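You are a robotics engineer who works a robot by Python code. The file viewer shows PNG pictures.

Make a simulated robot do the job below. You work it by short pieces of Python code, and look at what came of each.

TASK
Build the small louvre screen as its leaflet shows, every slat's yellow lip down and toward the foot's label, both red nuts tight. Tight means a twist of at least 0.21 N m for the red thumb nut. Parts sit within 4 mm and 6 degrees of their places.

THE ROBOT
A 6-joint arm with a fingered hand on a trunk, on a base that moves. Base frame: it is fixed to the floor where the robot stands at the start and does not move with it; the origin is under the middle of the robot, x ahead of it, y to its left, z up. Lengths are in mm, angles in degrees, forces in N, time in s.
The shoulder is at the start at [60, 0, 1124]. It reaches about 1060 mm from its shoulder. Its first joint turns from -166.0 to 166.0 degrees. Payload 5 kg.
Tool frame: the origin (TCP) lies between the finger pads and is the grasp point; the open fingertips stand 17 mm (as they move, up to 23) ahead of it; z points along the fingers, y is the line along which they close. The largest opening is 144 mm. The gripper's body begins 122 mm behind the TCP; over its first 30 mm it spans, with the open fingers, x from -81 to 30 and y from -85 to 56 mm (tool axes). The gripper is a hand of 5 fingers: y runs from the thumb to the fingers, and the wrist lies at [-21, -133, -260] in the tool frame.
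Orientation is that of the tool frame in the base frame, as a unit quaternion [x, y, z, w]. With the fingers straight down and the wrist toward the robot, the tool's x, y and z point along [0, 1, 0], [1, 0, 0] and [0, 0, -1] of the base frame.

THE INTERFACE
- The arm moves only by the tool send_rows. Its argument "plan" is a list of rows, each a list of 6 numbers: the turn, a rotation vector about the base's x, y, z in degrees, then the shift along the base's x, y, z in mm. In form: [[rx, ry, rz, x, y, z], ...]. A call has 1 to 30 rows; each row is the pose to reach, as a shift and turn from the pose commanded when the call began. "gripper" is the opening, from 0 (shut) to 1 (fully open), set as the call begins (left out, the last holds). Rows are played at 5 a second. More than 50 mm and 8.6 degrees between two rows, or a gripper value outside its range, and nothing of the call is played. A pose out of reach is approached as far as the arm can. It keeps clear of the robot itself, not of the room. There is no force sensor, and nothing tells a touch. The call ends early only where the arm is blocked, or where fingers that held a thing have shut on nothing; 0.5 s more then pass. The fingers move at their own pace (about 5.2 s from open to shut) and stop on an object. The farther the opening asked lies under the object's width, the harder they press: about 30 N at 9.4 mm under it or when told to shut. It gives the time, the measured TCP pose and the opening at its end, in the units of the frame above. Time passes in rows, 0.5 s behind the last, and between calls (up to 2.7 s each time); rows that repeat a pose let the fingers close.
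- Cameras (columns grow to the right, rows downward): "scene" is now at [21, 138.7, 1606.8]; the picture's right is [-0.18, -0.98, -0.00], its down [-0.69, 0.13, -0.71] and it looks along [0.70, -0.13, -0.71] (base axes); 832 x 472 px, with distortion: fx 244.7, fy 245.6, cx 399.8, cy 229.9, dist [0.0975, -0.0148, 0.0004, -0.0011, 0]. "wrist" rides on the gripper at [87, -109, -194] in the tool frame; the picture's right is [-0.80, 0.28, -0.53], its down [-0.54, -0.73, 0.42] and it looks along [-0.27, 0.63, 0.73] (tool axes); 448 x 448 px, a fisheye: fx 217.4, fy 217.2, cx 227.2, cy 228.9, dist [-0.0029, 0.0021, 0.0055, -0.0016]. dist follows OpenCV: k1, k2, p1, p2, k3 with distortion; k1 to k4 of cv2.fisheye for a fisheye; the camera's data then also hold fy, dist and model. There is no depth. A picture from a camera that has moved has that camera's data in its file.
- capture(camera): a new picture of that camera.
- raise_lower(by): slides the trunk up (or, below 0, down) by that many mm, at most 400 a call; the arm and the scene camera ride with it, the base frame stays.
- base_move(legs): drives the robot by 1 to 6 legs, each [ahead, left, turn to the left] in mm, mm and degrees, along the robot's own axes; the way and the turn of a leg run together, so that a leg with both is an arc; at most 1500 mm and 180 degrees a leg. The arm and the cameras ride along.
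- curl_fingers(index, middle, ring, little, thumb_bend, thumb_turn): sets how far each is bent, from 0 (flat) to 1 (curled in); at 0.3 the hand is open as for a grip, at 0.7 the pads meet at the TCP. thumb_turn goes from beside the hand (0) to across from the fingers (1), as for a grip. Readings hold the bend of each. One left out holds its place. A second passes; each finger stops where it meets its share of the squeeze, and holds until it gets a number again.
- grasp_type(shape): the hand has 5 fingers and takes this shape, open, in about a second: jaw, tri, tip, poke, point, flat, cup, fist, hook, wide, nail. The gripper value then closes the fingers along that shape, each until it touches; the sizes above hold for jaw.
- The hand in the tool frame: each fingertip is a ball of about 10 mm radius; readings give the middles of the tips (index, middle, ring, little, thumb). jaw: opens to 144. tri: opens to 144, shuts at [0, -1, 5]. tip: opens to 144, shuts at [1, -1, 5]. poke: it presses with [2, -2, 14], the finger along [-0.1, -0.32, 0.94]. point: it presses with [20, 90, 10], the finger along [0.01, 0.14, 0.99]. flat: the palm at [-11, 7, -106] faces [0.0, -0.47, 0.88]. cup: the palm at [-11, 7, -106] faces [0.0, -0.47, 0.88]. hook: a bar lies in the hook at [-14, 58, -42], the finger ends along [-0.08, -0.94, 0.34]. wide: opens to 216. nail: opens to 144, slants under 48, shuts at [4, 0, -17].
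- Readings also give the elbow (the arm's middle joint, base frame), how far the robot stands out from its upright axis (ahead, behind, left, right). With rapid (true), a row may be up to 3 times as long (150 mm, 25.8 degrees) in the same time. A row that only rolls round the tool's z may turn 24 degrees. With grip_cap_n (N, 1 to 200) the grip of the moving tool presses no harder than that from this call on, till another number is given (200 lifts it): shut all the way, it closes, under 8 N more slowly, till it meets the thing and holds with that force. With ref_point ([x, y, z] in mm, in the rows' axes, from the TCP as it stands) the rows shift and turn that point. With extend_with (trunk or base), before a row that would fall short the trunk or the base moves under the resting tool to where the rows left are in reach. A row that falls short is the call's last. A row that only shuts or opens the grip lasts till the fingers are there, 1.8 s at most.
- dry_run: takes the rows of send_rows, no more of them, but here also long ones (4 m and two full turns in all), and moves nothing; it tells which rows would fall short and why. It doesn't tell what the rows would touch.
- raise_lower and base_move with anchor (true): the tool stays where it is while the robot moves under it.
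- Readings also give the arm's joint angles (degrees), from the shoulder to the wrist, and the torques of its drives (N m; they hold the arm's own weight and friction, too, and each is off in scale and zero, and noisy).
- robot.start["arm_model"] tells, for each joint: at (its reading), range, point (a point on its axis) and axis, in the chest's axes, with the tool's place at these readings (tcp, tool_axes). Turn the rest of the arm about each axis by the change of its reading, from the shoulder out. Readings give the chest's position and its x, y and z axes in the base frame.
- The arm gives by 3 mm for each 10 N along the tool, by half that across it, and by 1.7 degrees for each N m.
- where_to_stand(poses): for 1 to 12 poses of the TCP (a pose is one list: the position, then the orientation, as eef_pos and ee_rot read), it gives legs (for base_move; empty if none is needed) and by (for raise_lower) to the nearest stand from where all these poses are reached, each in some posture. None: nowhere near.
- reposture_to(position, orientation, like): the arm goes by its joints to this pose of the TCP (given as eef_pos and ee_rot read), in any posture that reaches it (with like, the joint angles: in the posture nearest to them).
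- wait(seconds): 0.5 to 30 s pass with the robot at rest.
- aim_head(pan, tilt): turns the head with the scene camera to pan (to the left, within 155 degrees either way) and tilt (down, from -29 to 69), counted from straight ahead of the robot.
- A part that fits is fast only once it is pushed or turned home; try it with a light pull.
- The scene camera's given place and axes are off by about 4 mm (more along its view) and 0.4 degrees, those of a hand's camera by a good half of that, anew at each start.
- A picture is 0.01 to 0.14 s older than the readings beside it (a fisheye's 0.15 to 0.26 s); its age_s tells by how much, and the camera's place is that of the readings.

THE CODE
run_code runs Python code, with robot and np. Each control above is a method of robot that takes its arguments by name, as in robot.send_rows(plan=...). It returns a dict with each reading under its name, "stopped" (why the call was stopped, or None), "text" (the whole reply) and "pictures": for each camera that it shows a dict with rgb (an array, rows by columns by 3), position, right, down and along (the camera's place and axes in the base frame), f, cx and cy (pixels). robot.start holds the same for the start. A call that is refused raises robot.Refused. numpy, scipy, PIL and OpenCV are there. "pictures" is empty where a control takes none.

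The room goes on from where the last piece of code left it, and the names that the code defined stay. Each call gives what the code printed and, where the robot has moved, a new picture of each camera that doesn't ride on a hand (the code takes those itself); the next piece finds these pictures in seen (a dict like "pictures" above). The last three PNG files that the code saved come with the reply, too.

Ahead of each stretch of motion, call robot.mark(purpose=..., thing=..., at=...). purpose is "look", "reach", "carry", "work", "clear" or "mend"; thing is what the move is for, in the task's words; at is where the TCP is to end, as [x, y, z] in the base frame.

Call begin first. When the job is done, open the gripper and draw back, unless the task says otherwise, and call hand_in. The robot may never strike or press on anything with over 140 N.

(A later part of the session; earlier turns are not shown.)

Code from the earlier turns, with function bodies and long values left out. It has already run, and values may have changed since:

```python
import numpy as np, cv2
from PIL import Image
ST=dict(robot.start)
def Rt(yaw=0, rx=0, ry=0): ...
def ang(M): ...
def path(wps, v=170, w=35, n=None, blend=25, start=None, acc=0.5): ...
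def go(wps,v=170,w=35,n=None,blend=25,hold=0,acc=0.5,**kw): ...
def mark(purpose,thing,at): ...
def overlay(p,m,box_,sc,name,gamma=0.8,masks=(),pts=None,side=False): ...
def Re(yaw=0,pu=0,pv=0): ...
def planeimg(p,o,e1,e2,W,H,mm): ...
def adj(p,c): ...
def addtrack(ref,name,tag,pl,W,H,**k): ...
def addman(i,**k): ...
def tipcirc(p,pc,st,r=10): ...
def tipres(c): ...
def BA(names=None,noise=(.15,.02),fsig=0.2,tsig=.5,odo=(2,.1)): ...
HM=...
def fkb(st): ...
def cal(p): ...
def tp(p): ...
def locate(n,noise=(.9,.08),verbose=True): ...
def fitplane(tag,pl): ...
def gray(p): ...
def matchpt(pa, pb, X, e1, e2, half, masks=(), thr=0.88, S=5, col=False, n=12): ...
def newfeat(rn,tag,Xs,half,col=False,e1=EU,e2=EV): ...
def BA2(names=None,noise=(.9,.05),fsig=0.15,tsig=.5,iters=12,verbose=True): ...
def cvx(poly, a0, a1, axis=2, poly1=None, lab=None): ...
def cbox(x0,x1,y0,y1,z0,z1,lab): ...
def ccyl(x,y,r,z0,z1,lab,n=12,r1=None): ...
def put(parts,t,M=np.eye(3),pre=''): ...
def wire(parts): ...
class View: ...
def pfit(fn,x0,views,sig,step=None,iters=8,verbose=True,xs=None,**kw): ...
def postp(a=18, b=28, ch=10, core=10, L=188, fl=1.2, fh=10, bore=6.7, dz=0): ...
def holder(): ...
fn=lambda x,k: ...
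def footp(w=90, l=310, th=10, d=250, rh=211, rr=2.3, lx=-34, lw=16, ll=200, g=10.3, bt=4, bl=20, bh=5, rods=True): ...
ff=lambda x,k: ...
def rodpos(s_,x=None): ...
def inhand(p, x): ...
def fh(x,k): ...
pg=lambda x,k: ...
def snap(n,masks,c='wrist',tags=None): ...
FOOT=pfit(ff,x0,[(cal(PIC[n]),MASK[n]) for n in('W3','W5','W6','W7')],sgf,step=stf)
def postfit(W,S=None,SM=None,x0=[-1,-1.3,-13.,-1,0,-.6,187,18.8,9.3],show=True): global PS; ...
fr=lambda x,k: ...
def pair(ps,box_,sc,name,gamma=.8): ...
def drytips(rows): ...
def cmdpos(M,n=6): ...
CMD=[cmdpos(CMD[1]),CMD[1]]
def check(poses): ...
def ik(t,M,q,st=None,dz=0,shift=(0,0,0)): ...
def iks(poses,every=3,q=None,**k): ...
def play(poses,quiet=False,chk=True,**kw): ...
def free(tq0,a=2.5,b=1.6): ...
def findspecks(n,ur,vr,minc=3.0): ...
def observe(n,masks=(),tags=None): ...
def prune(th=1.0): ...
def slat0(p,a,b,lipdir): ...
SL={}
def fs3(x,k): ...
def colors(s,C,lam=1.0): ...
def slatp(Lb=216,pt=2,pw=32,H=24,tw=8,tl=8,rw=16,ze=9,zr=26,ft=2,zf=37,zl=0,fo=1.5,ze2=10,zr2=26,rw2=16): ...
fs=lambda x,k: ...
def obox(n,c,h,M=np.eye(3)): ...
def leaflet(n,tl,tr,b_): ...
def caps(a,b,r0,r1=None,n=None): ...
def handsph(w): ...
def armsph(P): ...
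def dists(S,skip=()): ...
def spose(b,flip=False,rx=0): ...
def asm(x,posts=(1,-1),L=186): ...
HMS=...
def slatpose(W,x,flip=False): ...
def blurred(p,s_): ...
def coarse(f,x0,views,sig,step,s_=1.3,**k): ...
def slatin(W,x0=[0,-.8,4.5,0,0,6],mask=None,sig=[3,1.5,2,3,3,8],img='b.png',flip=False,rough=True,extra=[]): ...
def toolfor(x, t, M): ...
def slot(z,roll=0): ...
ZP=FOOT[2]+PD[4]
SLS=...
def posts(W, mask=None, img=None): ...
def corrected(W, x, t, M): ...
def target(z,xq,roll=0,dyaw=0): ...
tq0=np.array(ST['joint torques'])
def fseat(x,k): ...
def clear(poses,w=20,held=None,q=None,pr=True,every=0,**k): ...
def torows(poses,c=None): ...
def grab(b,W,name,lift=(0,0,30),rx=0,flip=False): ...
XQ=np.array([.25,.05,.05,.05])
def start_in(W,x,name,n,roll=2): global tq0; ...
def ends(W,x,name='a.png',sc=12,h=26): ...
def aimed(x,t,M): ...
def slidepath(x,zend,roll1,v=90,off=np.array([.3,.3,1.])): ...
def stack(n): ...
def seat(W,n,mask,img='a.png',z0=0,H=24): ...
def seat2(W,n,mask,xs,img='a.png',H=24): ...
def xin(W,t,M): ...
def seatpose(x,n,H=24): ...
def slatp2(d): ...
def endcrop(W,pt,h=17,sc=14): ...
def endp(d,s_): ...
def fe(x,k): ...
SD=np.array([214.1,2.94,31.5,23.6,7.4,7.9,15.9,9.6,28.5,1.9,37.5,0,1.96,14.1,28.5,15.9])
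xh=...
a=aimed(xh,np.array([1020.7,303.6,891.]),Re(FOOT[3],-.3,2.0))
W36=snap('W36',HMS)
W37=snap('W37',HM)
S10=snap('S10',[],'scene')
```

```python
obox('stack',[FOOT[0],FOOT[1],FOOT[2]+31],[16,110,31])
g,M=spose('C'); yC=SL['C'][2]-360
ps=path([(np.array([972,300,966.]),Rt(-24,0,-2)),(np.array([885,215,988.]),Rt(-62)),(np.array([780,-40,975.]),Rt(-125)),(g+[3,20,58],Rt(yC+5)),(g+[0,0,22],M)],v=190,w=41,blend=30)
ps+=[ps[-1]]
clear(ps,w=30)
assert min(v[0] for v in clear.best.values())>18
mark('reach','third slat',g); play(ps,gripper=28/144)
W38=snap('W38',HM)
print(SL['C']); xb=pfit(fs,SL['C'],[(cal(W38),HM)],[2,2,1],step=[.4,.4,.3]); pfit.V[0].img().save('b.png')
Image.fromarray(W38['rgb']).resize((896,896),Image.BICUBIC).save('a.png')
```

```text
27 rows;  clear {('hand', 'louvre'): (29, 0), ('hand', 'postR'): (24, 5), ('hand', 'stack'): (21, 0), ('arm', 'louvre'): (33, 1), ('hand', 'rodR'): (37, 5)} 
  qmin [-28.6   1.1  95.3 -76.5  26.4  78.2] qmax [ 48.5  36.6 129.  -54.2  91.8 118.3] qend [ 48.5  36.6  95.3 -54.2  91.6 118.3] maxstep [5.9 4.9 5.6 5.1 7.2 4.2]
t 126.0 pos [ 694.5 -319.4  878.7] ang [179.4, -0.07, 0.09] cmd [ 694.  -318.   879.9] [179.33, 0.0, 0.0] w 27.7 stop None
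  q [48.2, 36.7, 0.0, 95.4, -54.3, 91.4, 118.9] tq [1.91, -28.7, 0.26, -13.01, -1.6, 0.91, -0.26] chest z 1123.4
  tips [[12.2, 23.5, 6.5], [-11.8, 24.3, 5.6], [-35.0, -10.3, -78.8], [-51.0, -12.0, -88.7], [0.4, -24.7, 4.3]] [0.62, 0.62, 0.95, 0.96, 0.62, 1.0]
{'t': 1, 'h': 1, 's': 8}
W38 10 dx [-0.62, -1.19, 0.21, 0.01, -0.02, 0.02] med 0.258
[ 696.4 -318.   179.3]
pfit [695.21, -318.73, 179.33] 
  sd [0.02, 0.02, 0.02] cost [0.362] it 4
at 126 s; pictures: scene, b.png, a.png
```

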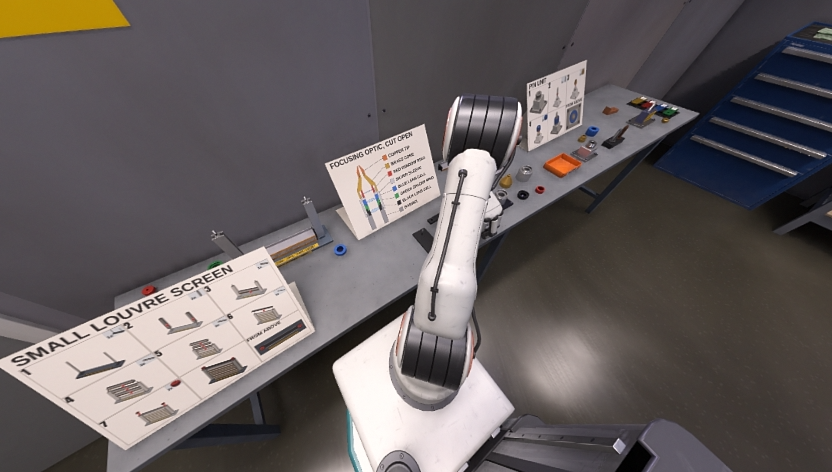

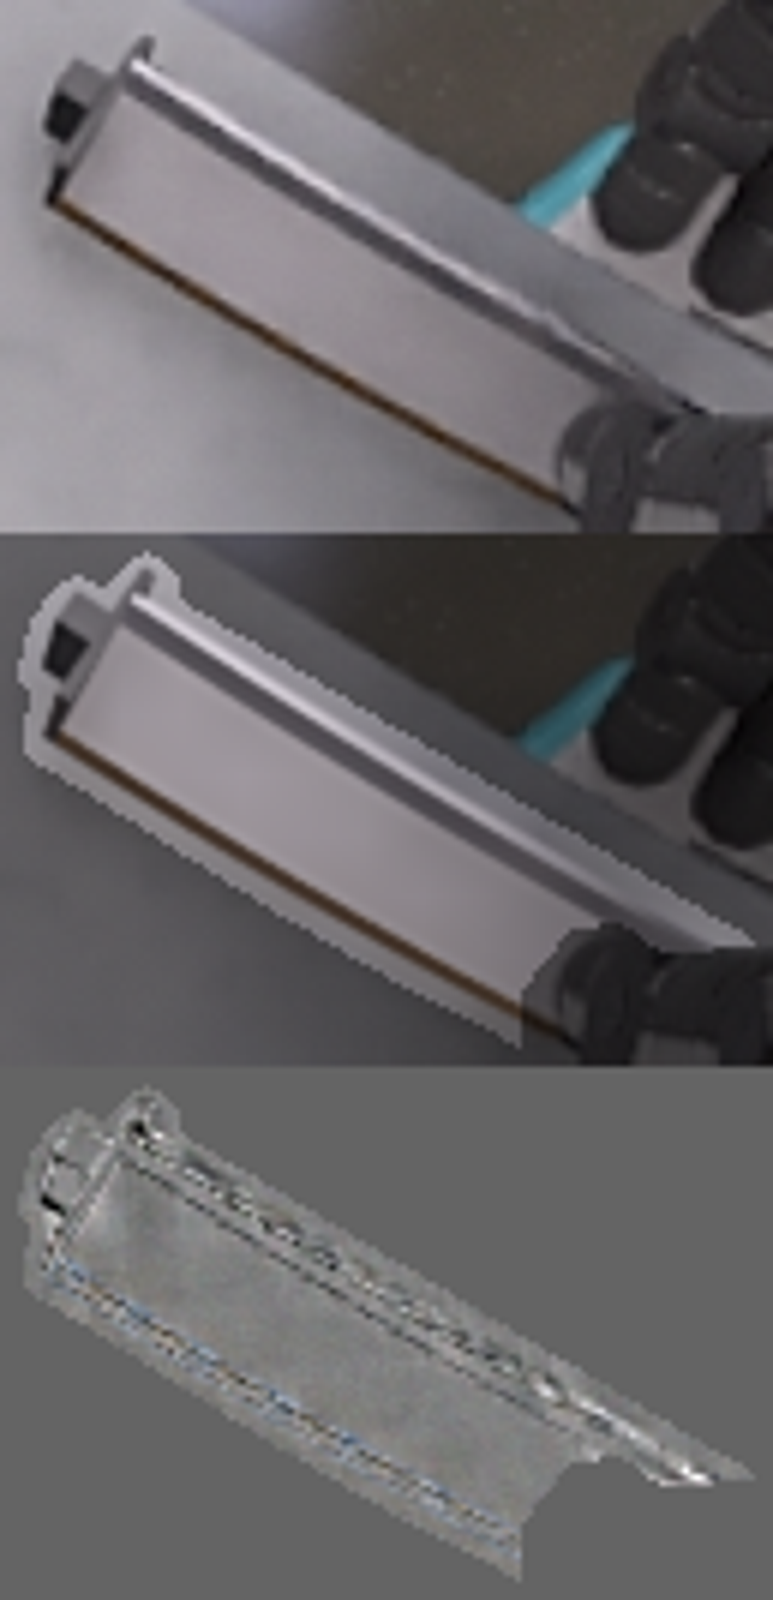

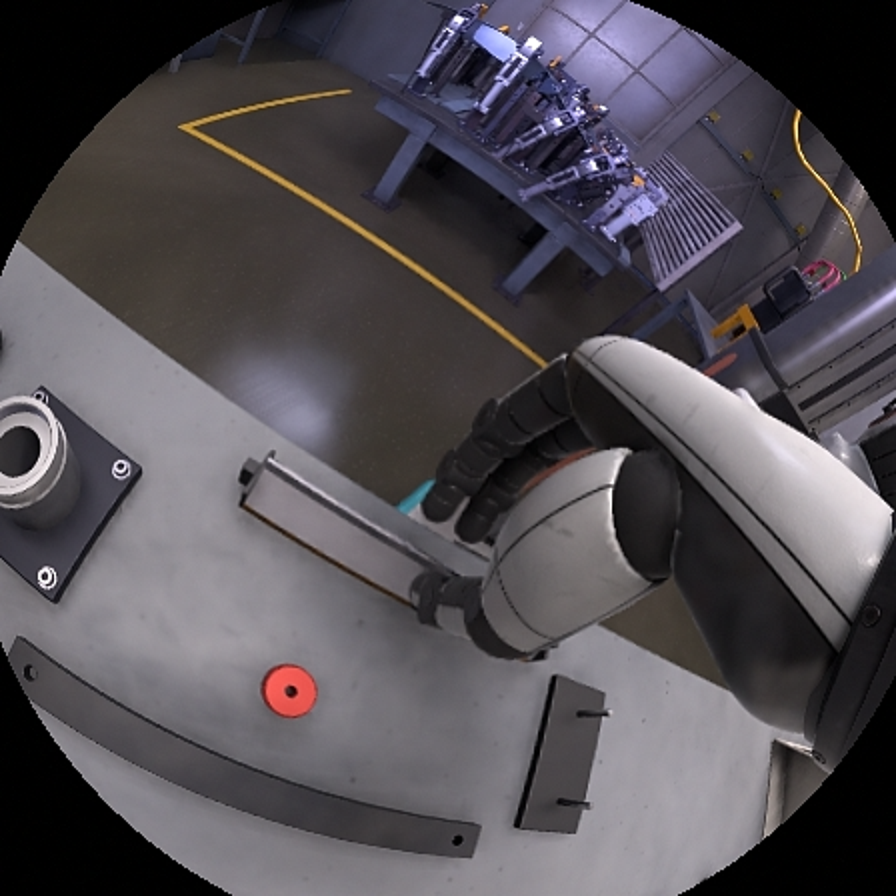

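```python
SL['C']=xb
g,M=grab('C',W38,'third slat')
W39=snap('W39',HMS); xi=slatin(W39,[0,-.8,3.5,0,0,2]); print(tp(W39)[0])
```

```text
grasp [ 694.  -315.6  860. ]
t 127.0 pos [ 693.4 -316.5  860.1] ang [179.4, -0.16, 0.02] cmd [ 694.  -315.6  860. ] [179.33, 0.0, 0.0] w 14.1 stop None
  q [48.0, 38.2, 0.0, 96.1, -53.5, 89.1, 120.9] tq [1.98, -29.74, 0.42, -12.13, -1.44, 0.89, -0.24] chest z 1123.4
  tips [[11.3, 15.2, 5.7], [-11.7, 14.8, 5.5], [-34.6, -9.7, -80.4], [-52.8, -12.3, -89.0], [1.6, -15.7, 3.2]] [0.67, 0.68, 0.96, 0.97, 0.66, 1.0]
t 128.5 pos [ 693.2 -316.7  860.6] ang [179.4, -0.16, 0.02] cmd [ 694.  -315.6  860. ] [179.33, 0.0, 0.0] w 0.5 stop None
  q [48.0, 38.1, 0.0, 96.0, -53.6, 89.2, 120.8] tq [1.48, -28.96, 0.37, -12.48, -1.41, 0.9, -0.28] chest z 1123.4
  tips [[12.0, 7.9, 5.5], [-12.3, 7.8, 4.9], [-34.9, -9.0, -87.1], [-51.1, -9.7, -95.5], [0.8, -10.1, 3.5]] [0.7, 0.7, 0.99, 1.0, 0.69, 1.0]
{'t': 1, 'h': 1, 's': 5}
W39 7 dx [0.56, 0.04, 0.89, 0.05, -0.07, 0.01] med 0.213
pfit [0.44, -1.54, 3.45, 0.39, 0.56, 3.88] 
  sd [0.03, 0.03, 0.04, 0.01, 0.03, 0.05] cost [0.288] it 3
  slat in bench [697.8, -316.9, 822.86] [179.8, 0.63, 3.62]
[ 692.2 -316.   860.1]
at 128 s; pictures: scene, b.png
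```

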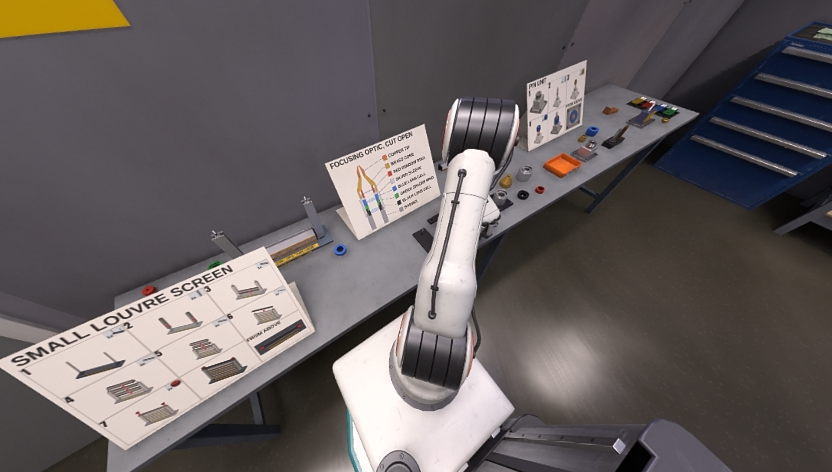

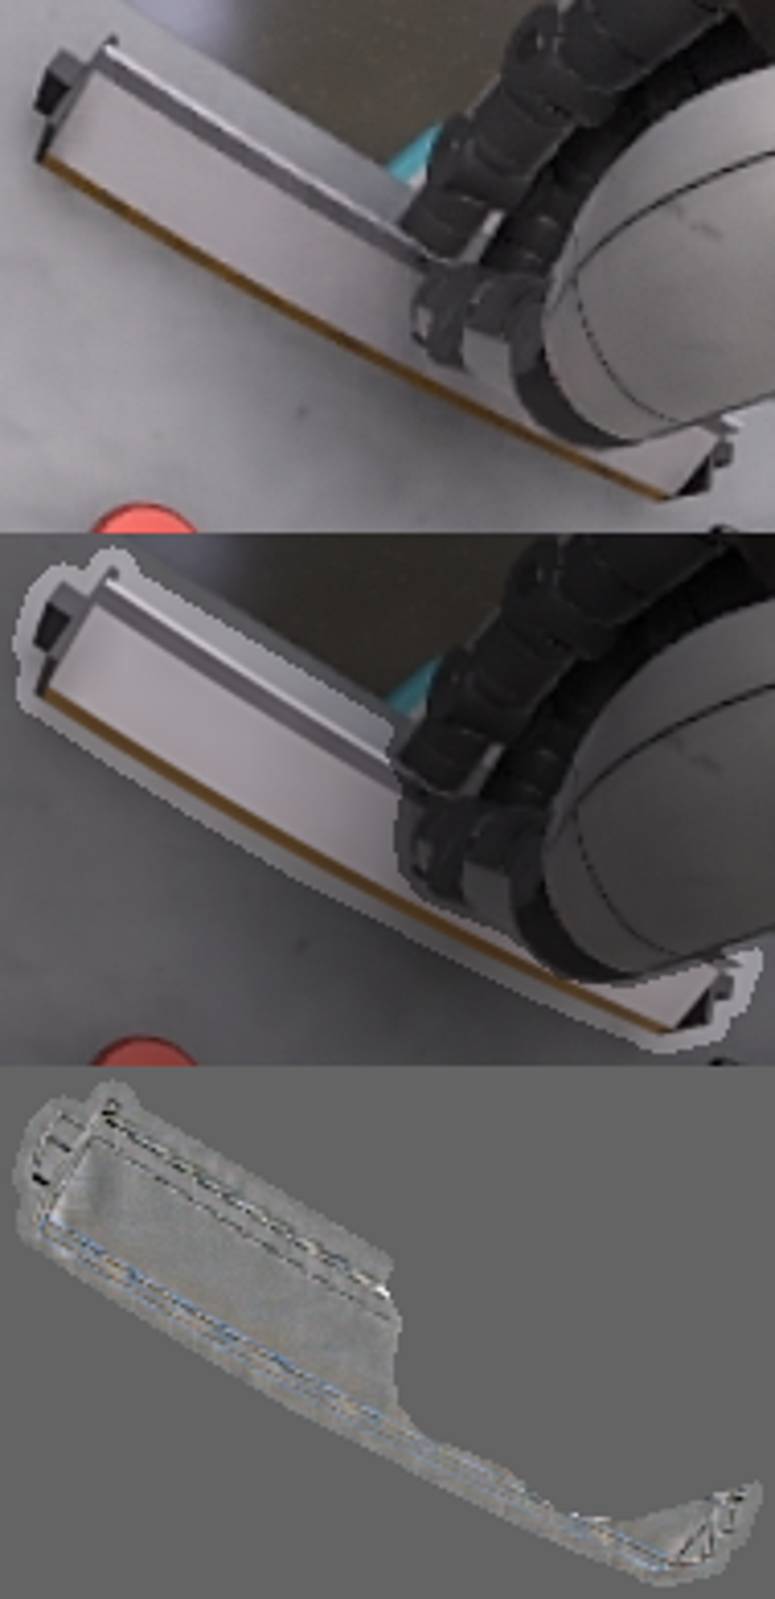

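```python
obox('barrel',[770,-555,860],[55,55,42]); obox('holder',[773,-150,840],[60,30,20]); obox('cone',[835,-640,850],[25,25,32])
xe=xi+[0,0,0,1,0,1]
T,MT=aimed(xe,*slot(ZP+8,roll=1.5)); print(T,ang(MT))
ps=path([(CMD[0]+[3,8,55],Rt(yC+4)),(np.array([790,-60,1005.]),Rt(-120)),(np.array([915,235,1080.]),Rt(-45,-2)),(T+[-8,-2,26],MT),(T,MT)],v=180,w=41,blend=22)
ps+=[ps[-1]]
clear(ps[:-5],w=2,held=SLS)
assert min(v[0] for v in clear.best.values())>12 and len(ps)<=30
mark('carry','third slat',T); play(ps)
W40=snap('W40',HMS); xi=slatin(W40,xe,rough=True,extra=asm(FOOT[:4])+stack(2)); print(tp(W40)[0]-CMD[0])
posts.extra=put(slatp(*SD),*slatpose(W40,xi),'S')+stack(2); xq2=posts(W40); ends(W40,xi)
```

```text
[1024.9  302.9 1062.5] [-2.  -3.4 -0.5]
23 rows;  clear {('hand', 'table'): (32, 0), ('part', 'table'): (9, 0), ('part', 'holder'): (20, 1), ('part', 'postR'): (24, 16), ('part', 'rodR'): (33, 16), ('part', 'rodL'): (38, 22)} 
  qmin [-27.9  -5.1  96.3 -64.9  47.9  56.1] qmax [ 47.9  37.2 126.9 -53.7  92.3 120.1] qend [-23.9  -0.1 115.2 -53.9  47.9  56.1] maxstep [5.5 4.8 5.4 4.4 7.  7.4]
Traceback (most recent call last):
  File "code98", line 7, in <module>
    assert min(v[0] for v in clear.best.values())>12 and len(ps)<=30
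           ^^^^^^^^^^^^^^^^^^^^^^^^^^^^^^^^^^^^^^^^^^^^^^^^^^^^^^^^^
AssertionError
at 128 s; pictures: none, as the robot has not moved
```

```python
def mc(ign=('table',)): return min([v[0] for k,v in clear.best.items() if k[1] not in ign]+[40])
mark('carry','third slat',T); play(ps)
W40=snap('W40',HMS); xi=slatin(W40,xe,rough=True,extra=asm(FOOT[:4])+stack(2)); print(tp(W40)[0]-CMD[0])
posts.extra=put(slatp(*SD),*slatpose(W40,xi),'S')+stack(2); xq2=posts(W40); ends(W40,xi)
```

```text
t 135.0 pos [1024.9  303.2 1061.6] ang [-2.08, -3.33, -0.32] cmd [1024.9  302.9 1062.5] [-1.98, -3.39, -0.48] w 0.6 stop None
  q [-20.0, 6.6, 0.0, 111.1, -40.6, 32.6, 38.1] tq [2.26, -24.29, 0.46, -18.79, -0.97, -1.84, -0.21] chest z 1124.4
  tips [[12.0, 7.9, 5.5], [-12.3, 7.8, 4.9], [-36.0, -6.0, -92.6], [-51.5, -7.7, -99.8], [0.8, -10.1, 3.5]] [0.7, 0.71, 1.0, 1.0, 0.7, 1.0]
{'o': 47, 'oo': 31, 'f': 2, 't': 1, 'h': 1, 'c': 1, 's': 16, 'k': 2}
W40 101 dx [-2.22, -1.09, -0.25, 0.02, -0.01, -0.0] med 0.036
pfit [0.49, -1.3, 3.8, -0.96, -0.89, 5.66] 
  sd [0.03, 0.04, 0.06, 0.02, 0.04, 0.07] cost [0.366] it 6
  slat in bench [1020.63, 303.06, 1023.63] [-3.1, -1.28, 2.36]
[ 0.2  0.2 -1.1]
pfit [-0.12, 0.23, -0.25, -0.95, 0.28, -0.16, -0.31] 
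  sd [0.06, 0.03, 0.07, 0.12, 0.13, 0.15, 0.19] cost [0.556] it 7
at 135 s; pictures: scene, b.png, a.png
```

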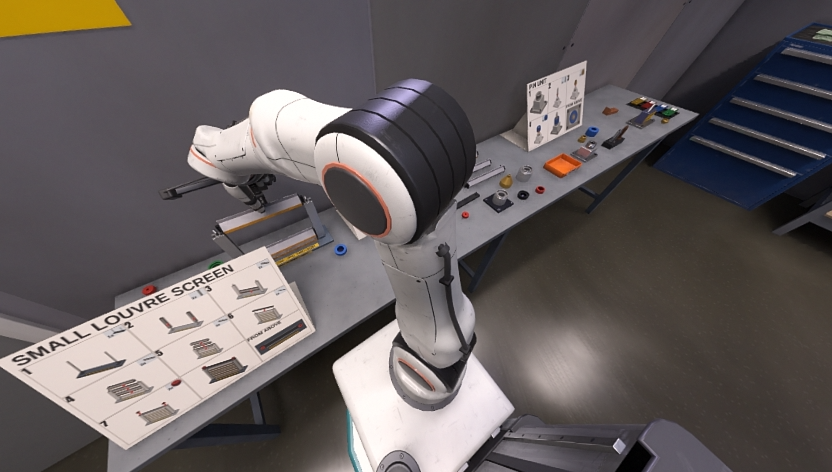

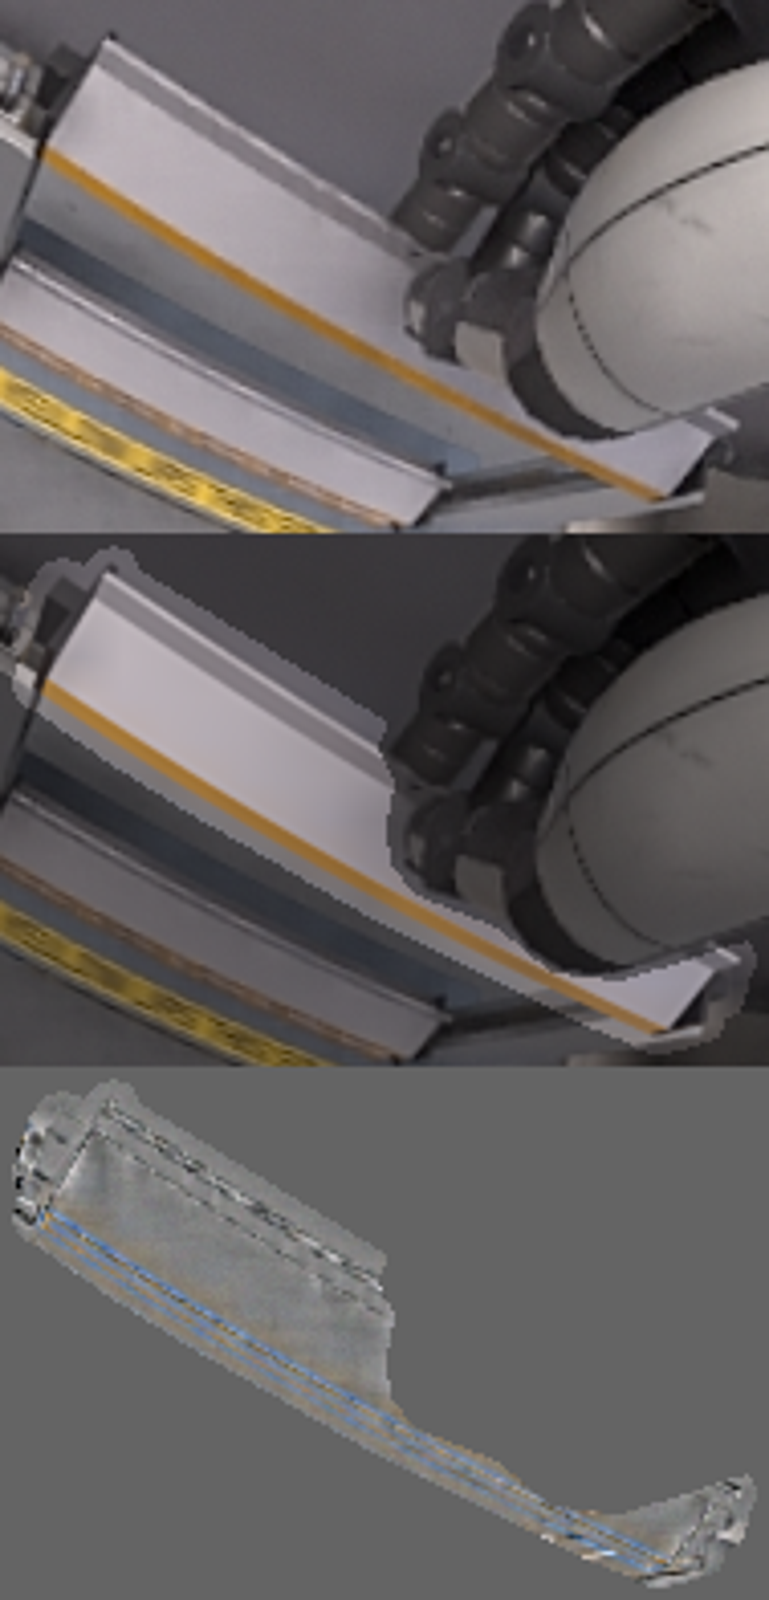

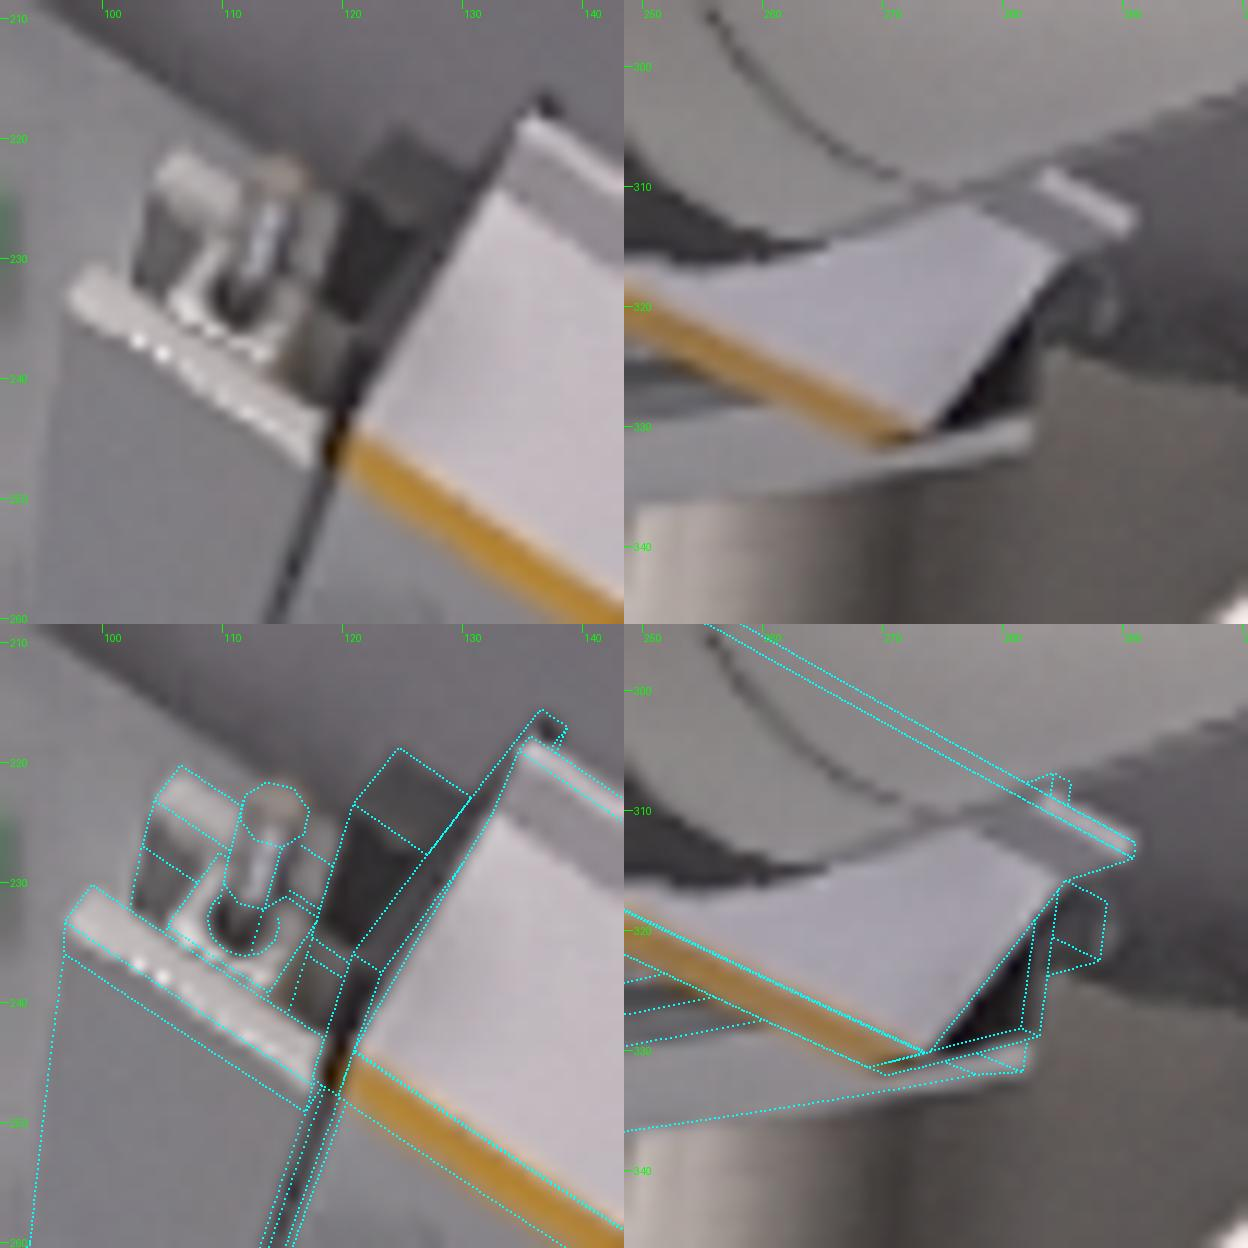

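```python
OFF=np.array([0,-.3,.1])
def start_in(x,n,k,roll=2,z0=5,z1=-10):
    global tq0
    tq0=np.array(ST['joint torques'])
    a=aimed(x,*target(ZP+z0,XQ,roll)); a2=aimed(x,*target(ZP+z0-2,XQ,roll)); b=aimed(x,*target(ZP+z1,XQ,roll)); print(a[0],ang(a[1]))
    go([a,b],v=22,w=7,blend=1,hold=1,acc=.4)
    free(tq0); W=snap(n,HMS); x=slatin(W,x,rough=True,extra=asm(FOOT[:4])+stack(k),img=None); ends(W,x); print(tp(W)[0]-CMD[0]); return W,x
W41,xi2=start_in(xi+[0,0,0,-.15,0,0],'W41',2)
```

```text
[1024.9  302.3 1060.1] [ 0.5 -3.7  0.8]
t 137.0 pos [1024.5  301.9 1045.5] ang [0.19, -3.42, 0.69] cmd [1024.9  302.3 1045.1] [0.48, -3.68, 0.82] w 1.1 stop None
  q [-18.7, 7.2, 0.0, 113.1, -36.9, 27.2, 35.9] tq [1.78, -24.51, 0.26, -18.64, -0.89, -1.99, -0.14] chest z 1124.4
  tips [[10.2, 7.4, 4.4], [-12.3, 7.8, 4.9], [-36.0, -6.0, -92.6], [-51.5, -7.7, -99.8], [0.8, -10.1, 3.5]] [0.7, 0.71, 1.0, 1.0, 0.7, 1.0]
  dtq [-0.48, -0.22, -0.2, 0.15, 0.08, -0.15, 0.07]
{'o': 52, 'oo': 32, 'f': 2, 't': 2, 'h': 1, 'c': 1, 's': 16, 'k': 2}
W41 108 dx [-0.4, -0.0, 0.77, -0.01, -0.03, -0.05] med 0.039
pfit [0.18, -1.21, 3.87, -0.88, -0.11, 5.81] 
  sd [0.03, 0.04, 0.06, 0.02, 0.04, 0.07] cost [0.333] it 5
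  slat in bench [1020.97, 301.71, 1006.5] [-0.63, 0.69, 2.43]
[ 0.4 -1.3 -0.7]
at 137 s; pictures: scene, a.png
```

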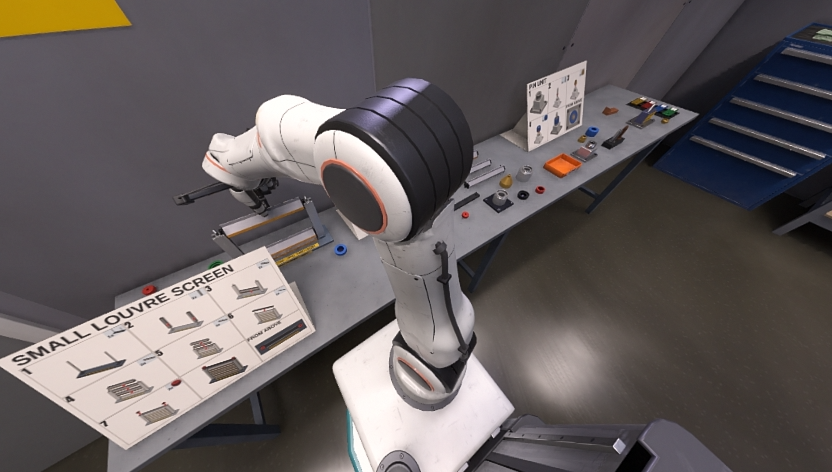

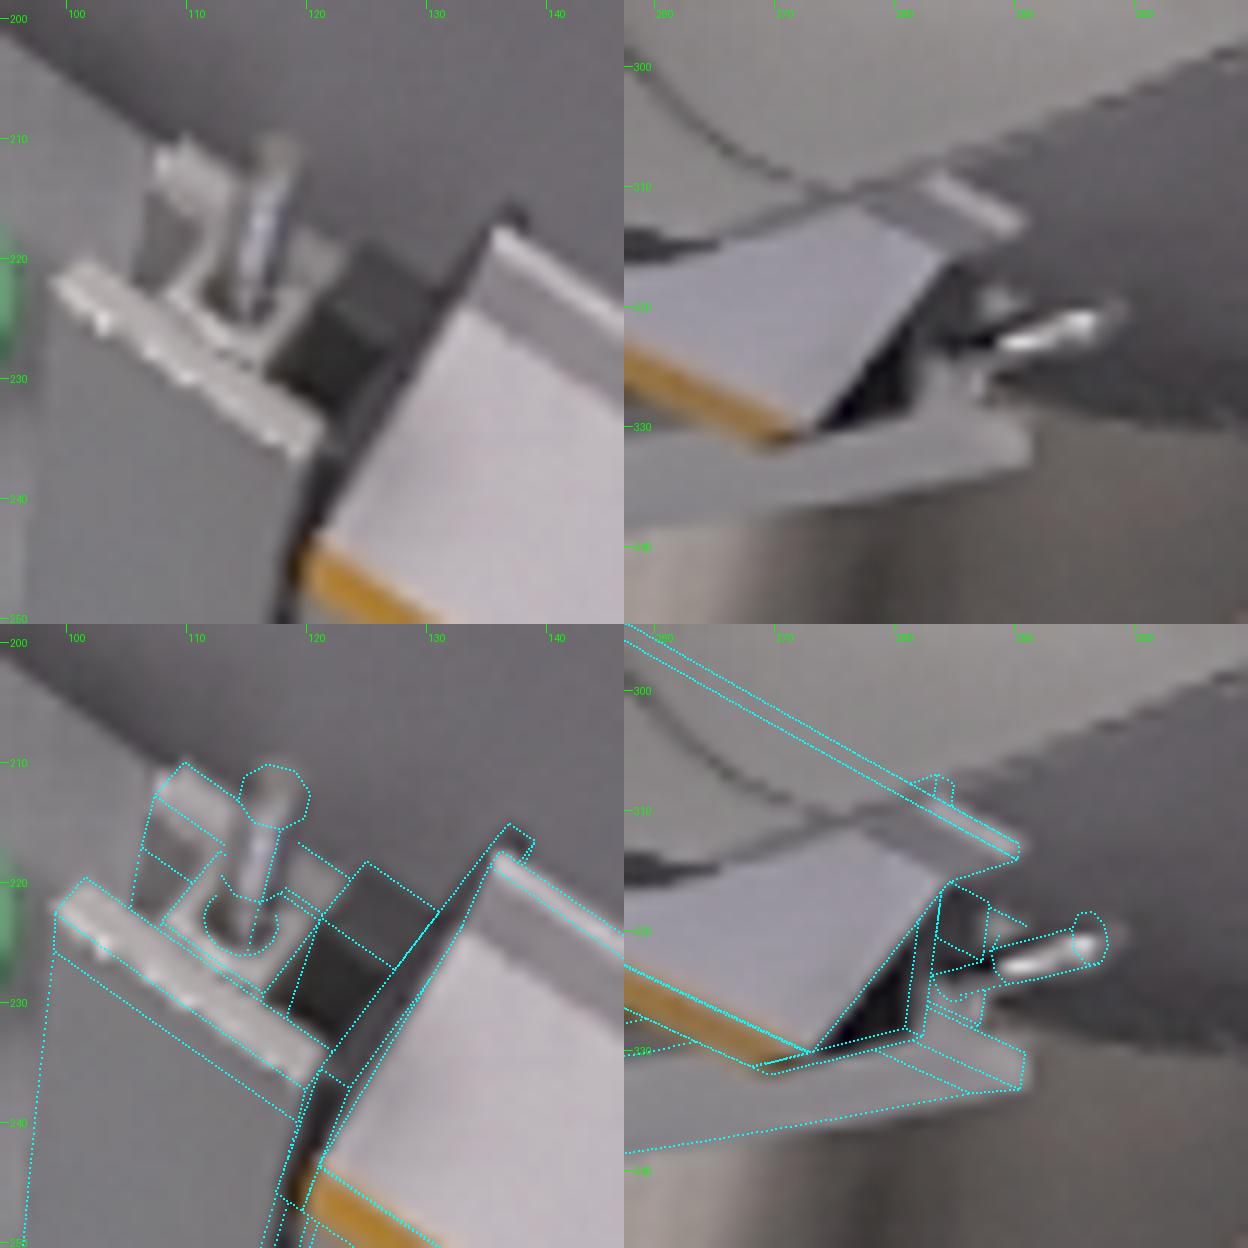

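```python
OFF=np.array([.2,-.8,-.1])
def lower(x,n,name,wn,dv=2.0,h=27):
    z=FOOT[2]+24*(n-1)+h; t,M=slot(z,2); a=aimed(x,t+[0,.3,1.5],M); b=aimed(x,t+[0,dv,0],M)
    ps=(path([a],v=100) if CMD[0][2]-a[0][2]>3 else [])+[((a[0]+b[0])/2,b[1]),b,b]
    clear(ps,w=2); assert mc(('table','stack'))>=12
    mark('carry',name,b[0]); play(ps)
    W=snap(wn,HMS); x=slatin(W,x,extra=asm(FOOT[:4])+stack(n-1)); print(tp(W)[0]-CMD[0]); return W,x
W42,xi3=lower(xi2,3,'third slat','W42')
```

```text
11 rows;  clear {('hand', 'postR'): (33, 4), ('hand', 'stack'): (36, 9)} 
  qmin [-19.3   7.4 113.6 -66.1  16.2  36.4] qmax [-18.4  16.1 118.1 -36.9  26.   72.2] qend [-19.3  16.1 118.  -66.1  16.2  72.2] maxstep [0.1 1.7 1.  6.5 2.1 7.5]
t 139.4 pos [1025.8  303.5  944.6] ang [0.21, -3.85, -0.07] cmd [1024.4  305.2  945.1] [0.29, -3.81, 0.05] w 0.9 stop None
  q [-19.4, 16.1, 0.0, 118.0, -66.7, 16.5, 72.7] tq [1.02, -25.63, 0.65, -17.79, -0.6, -1.46, -0.16] chest z 1124.4
  tips [[12.6, 7.4, 5.5], [-12.3, 7.8, 4.9], [-36.0, -6.0, -92.6], [-51.5, -7.7, -99.8], [-1.3, -10.5, 3.2]] [0.7, 0.71, 1.0, 1.0, 0.7, 1.0]
{'o': 24, 'oo': 11, 'f': 2, 'h': 1, 'c': 1, 's': 12, 'k': 2}
W42 53 dx [-1.46, -0.11, 1.11, 0.04, 0.03, -0.02] med 0.068
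pfit [0.02, -1.25, 3.87, -0.62, -0.21, 5.8] 
  sd [0.03, 0.04, 0.06, 0.02, 0.04, 0.07] cost [0.392] it 5
  slat in bench [1020.73, 303.77, 906.9] [-0.42, -0.17, 1.94]
[ 0.4 -1.3 -0.4]
at 139 s; pictures: scene, b.png
```

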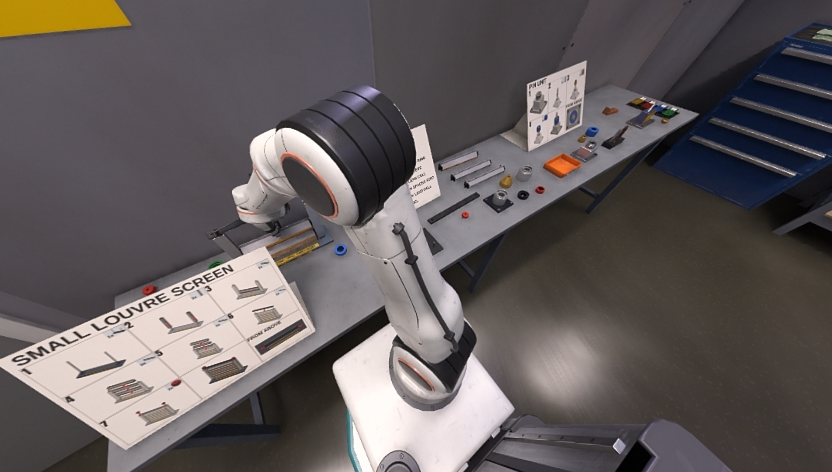

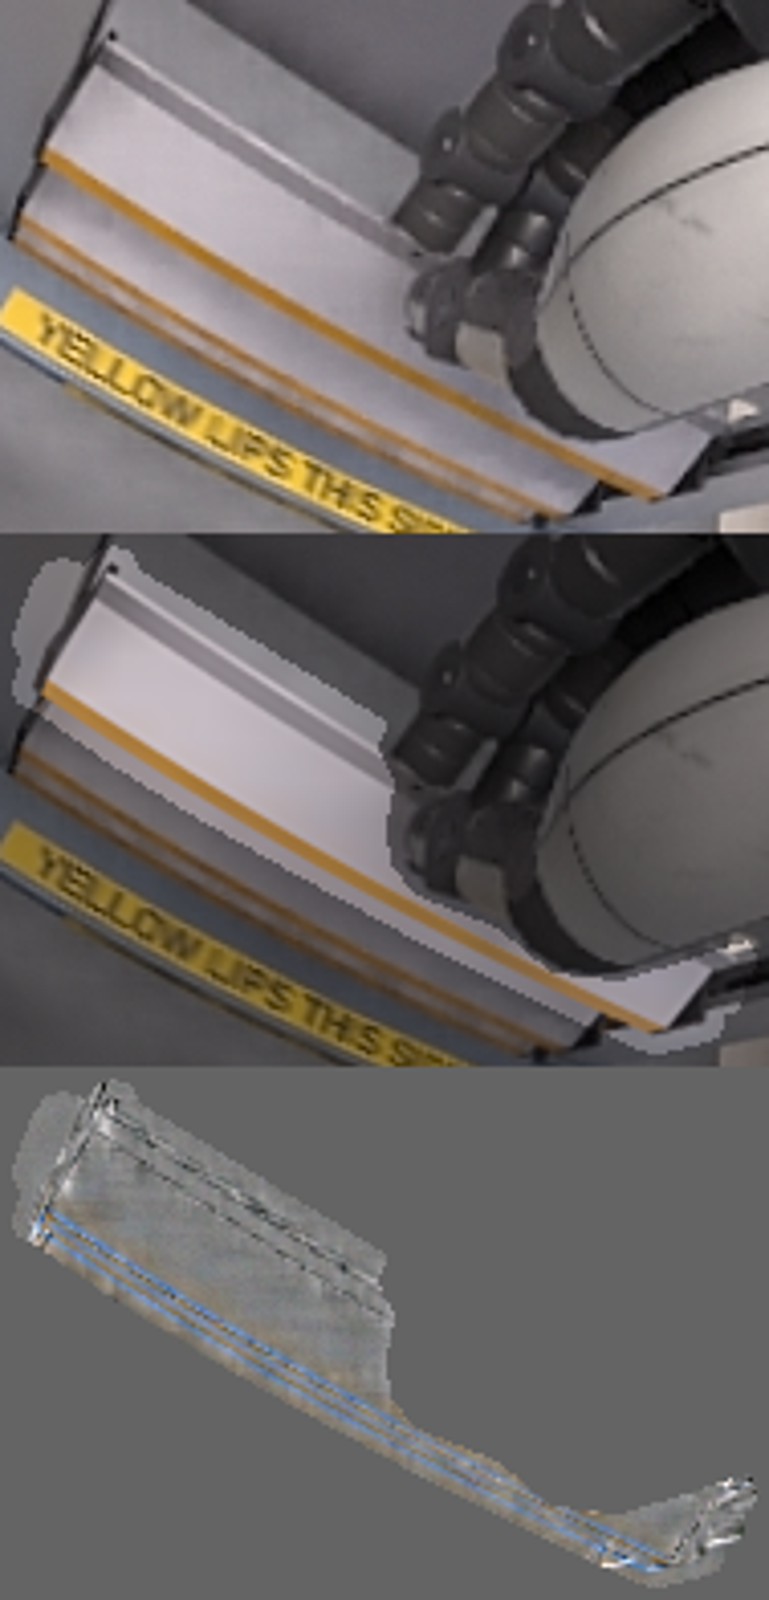

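```python
HMO=[[(205,255),(214,232),(250,190),(290,165),(448,245),(448,400),(400,372),(365,352),(334,305),(300,314),(262,324),(245,323),(232,312),(208,303),(203,292),(205,280),(215,272)]]
def letgo(n,name,wn,dv=.5):
    mark('clear',name,CMD[0]); play([(CMD[0]+[0,dv,0],CMD[1])]*2,gripper=16/144)
    W=snap(wn,HMO)
    for z in ([0,0,0],[8,3.5,0],[8,-3.5,0]): xc=seat2(W,n,HMO,z,'a.png' if z[0]==0 else None)
    overlay(cal(W),wire(asm(FOOT[:4])+put(stack(n),[0,1.4,0])),(95,205,295,350),6,'b.png',gamma=.7,side=True)
    obox('stack',[FOOT[0],FOOT[1],FOOT[2]+12*n+7],[16,110,12*n+7]); return W
W43=letgo(3,'third slat','W43')
```

```text
t 141.1 pos [1025.3  304.7  944.3] ang [0.21, -3.69, -0.09] cmd [1024.4  305.7  945.1] [0.29, -3.81, 0.05] w 16.3 stop None
  q [-19.6, 16.1, 0.0, 117.9, -66.5, 16.7, 72.4] tq [1.7, -25.39, 0.27, -16.68, -0.81, -0.77, -0.33] chest z 1124.4
  tips [[12.3, 17.2, 5.0], [-12.2, 17.8, 5.0], [-35.4, -9.0, -79.2], [-51.2, -11.8, -88.8], [-0.6, -21.2, 3.4]] [0.66, 0.66, 0.95, 0.97, 0.66, 1.0]
{'f': 2, 'h': 1, 's': 13, 'k': 2}
W43 18 dx [-1.31, -1.37, 1.04, 0.09, -0.08, 0.08] med 0.137
pfit [0.04, 0.47, -0.07, 0.27, 0.89, 0.82, -0.39, 0.43, -0.25, 0.97, 0.76, -0.03] 
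  sd [0.01, 0.01, 0.01, 0.03, 0.03, 0.06, 0.04, 0.07, 0.04, 0.05, 0.09, 0.02] cost [0.62] it 7
pfit [0.05, 0.48, -0.07, 1.03, 1.21, 5.84, 2.83, -6.62, -0.29, 0.98, 0.84, 0.26] 
  sd [0.01, 0.01, 0.01, 0.05, 0.03, 0.09, 0.05, 0.11, 0.04, 0.05, 0.09, 0.03] cost [0.734] it 13
pfit [0.05, 0.47, -0.06, -2.35, -0.0, 7.8, -1.95, -1.31, -0.23, 0.93, 0.7, -0.68] 
  sd [0.01, 0.01, 0.01, 0.04, 0.03, 0.07, 0.04, 0.08, 0.04, 0.05, 0.1, 0.02] cost [0.642] it 13
at 141 s; pictures: scene, a.png, b.png
```

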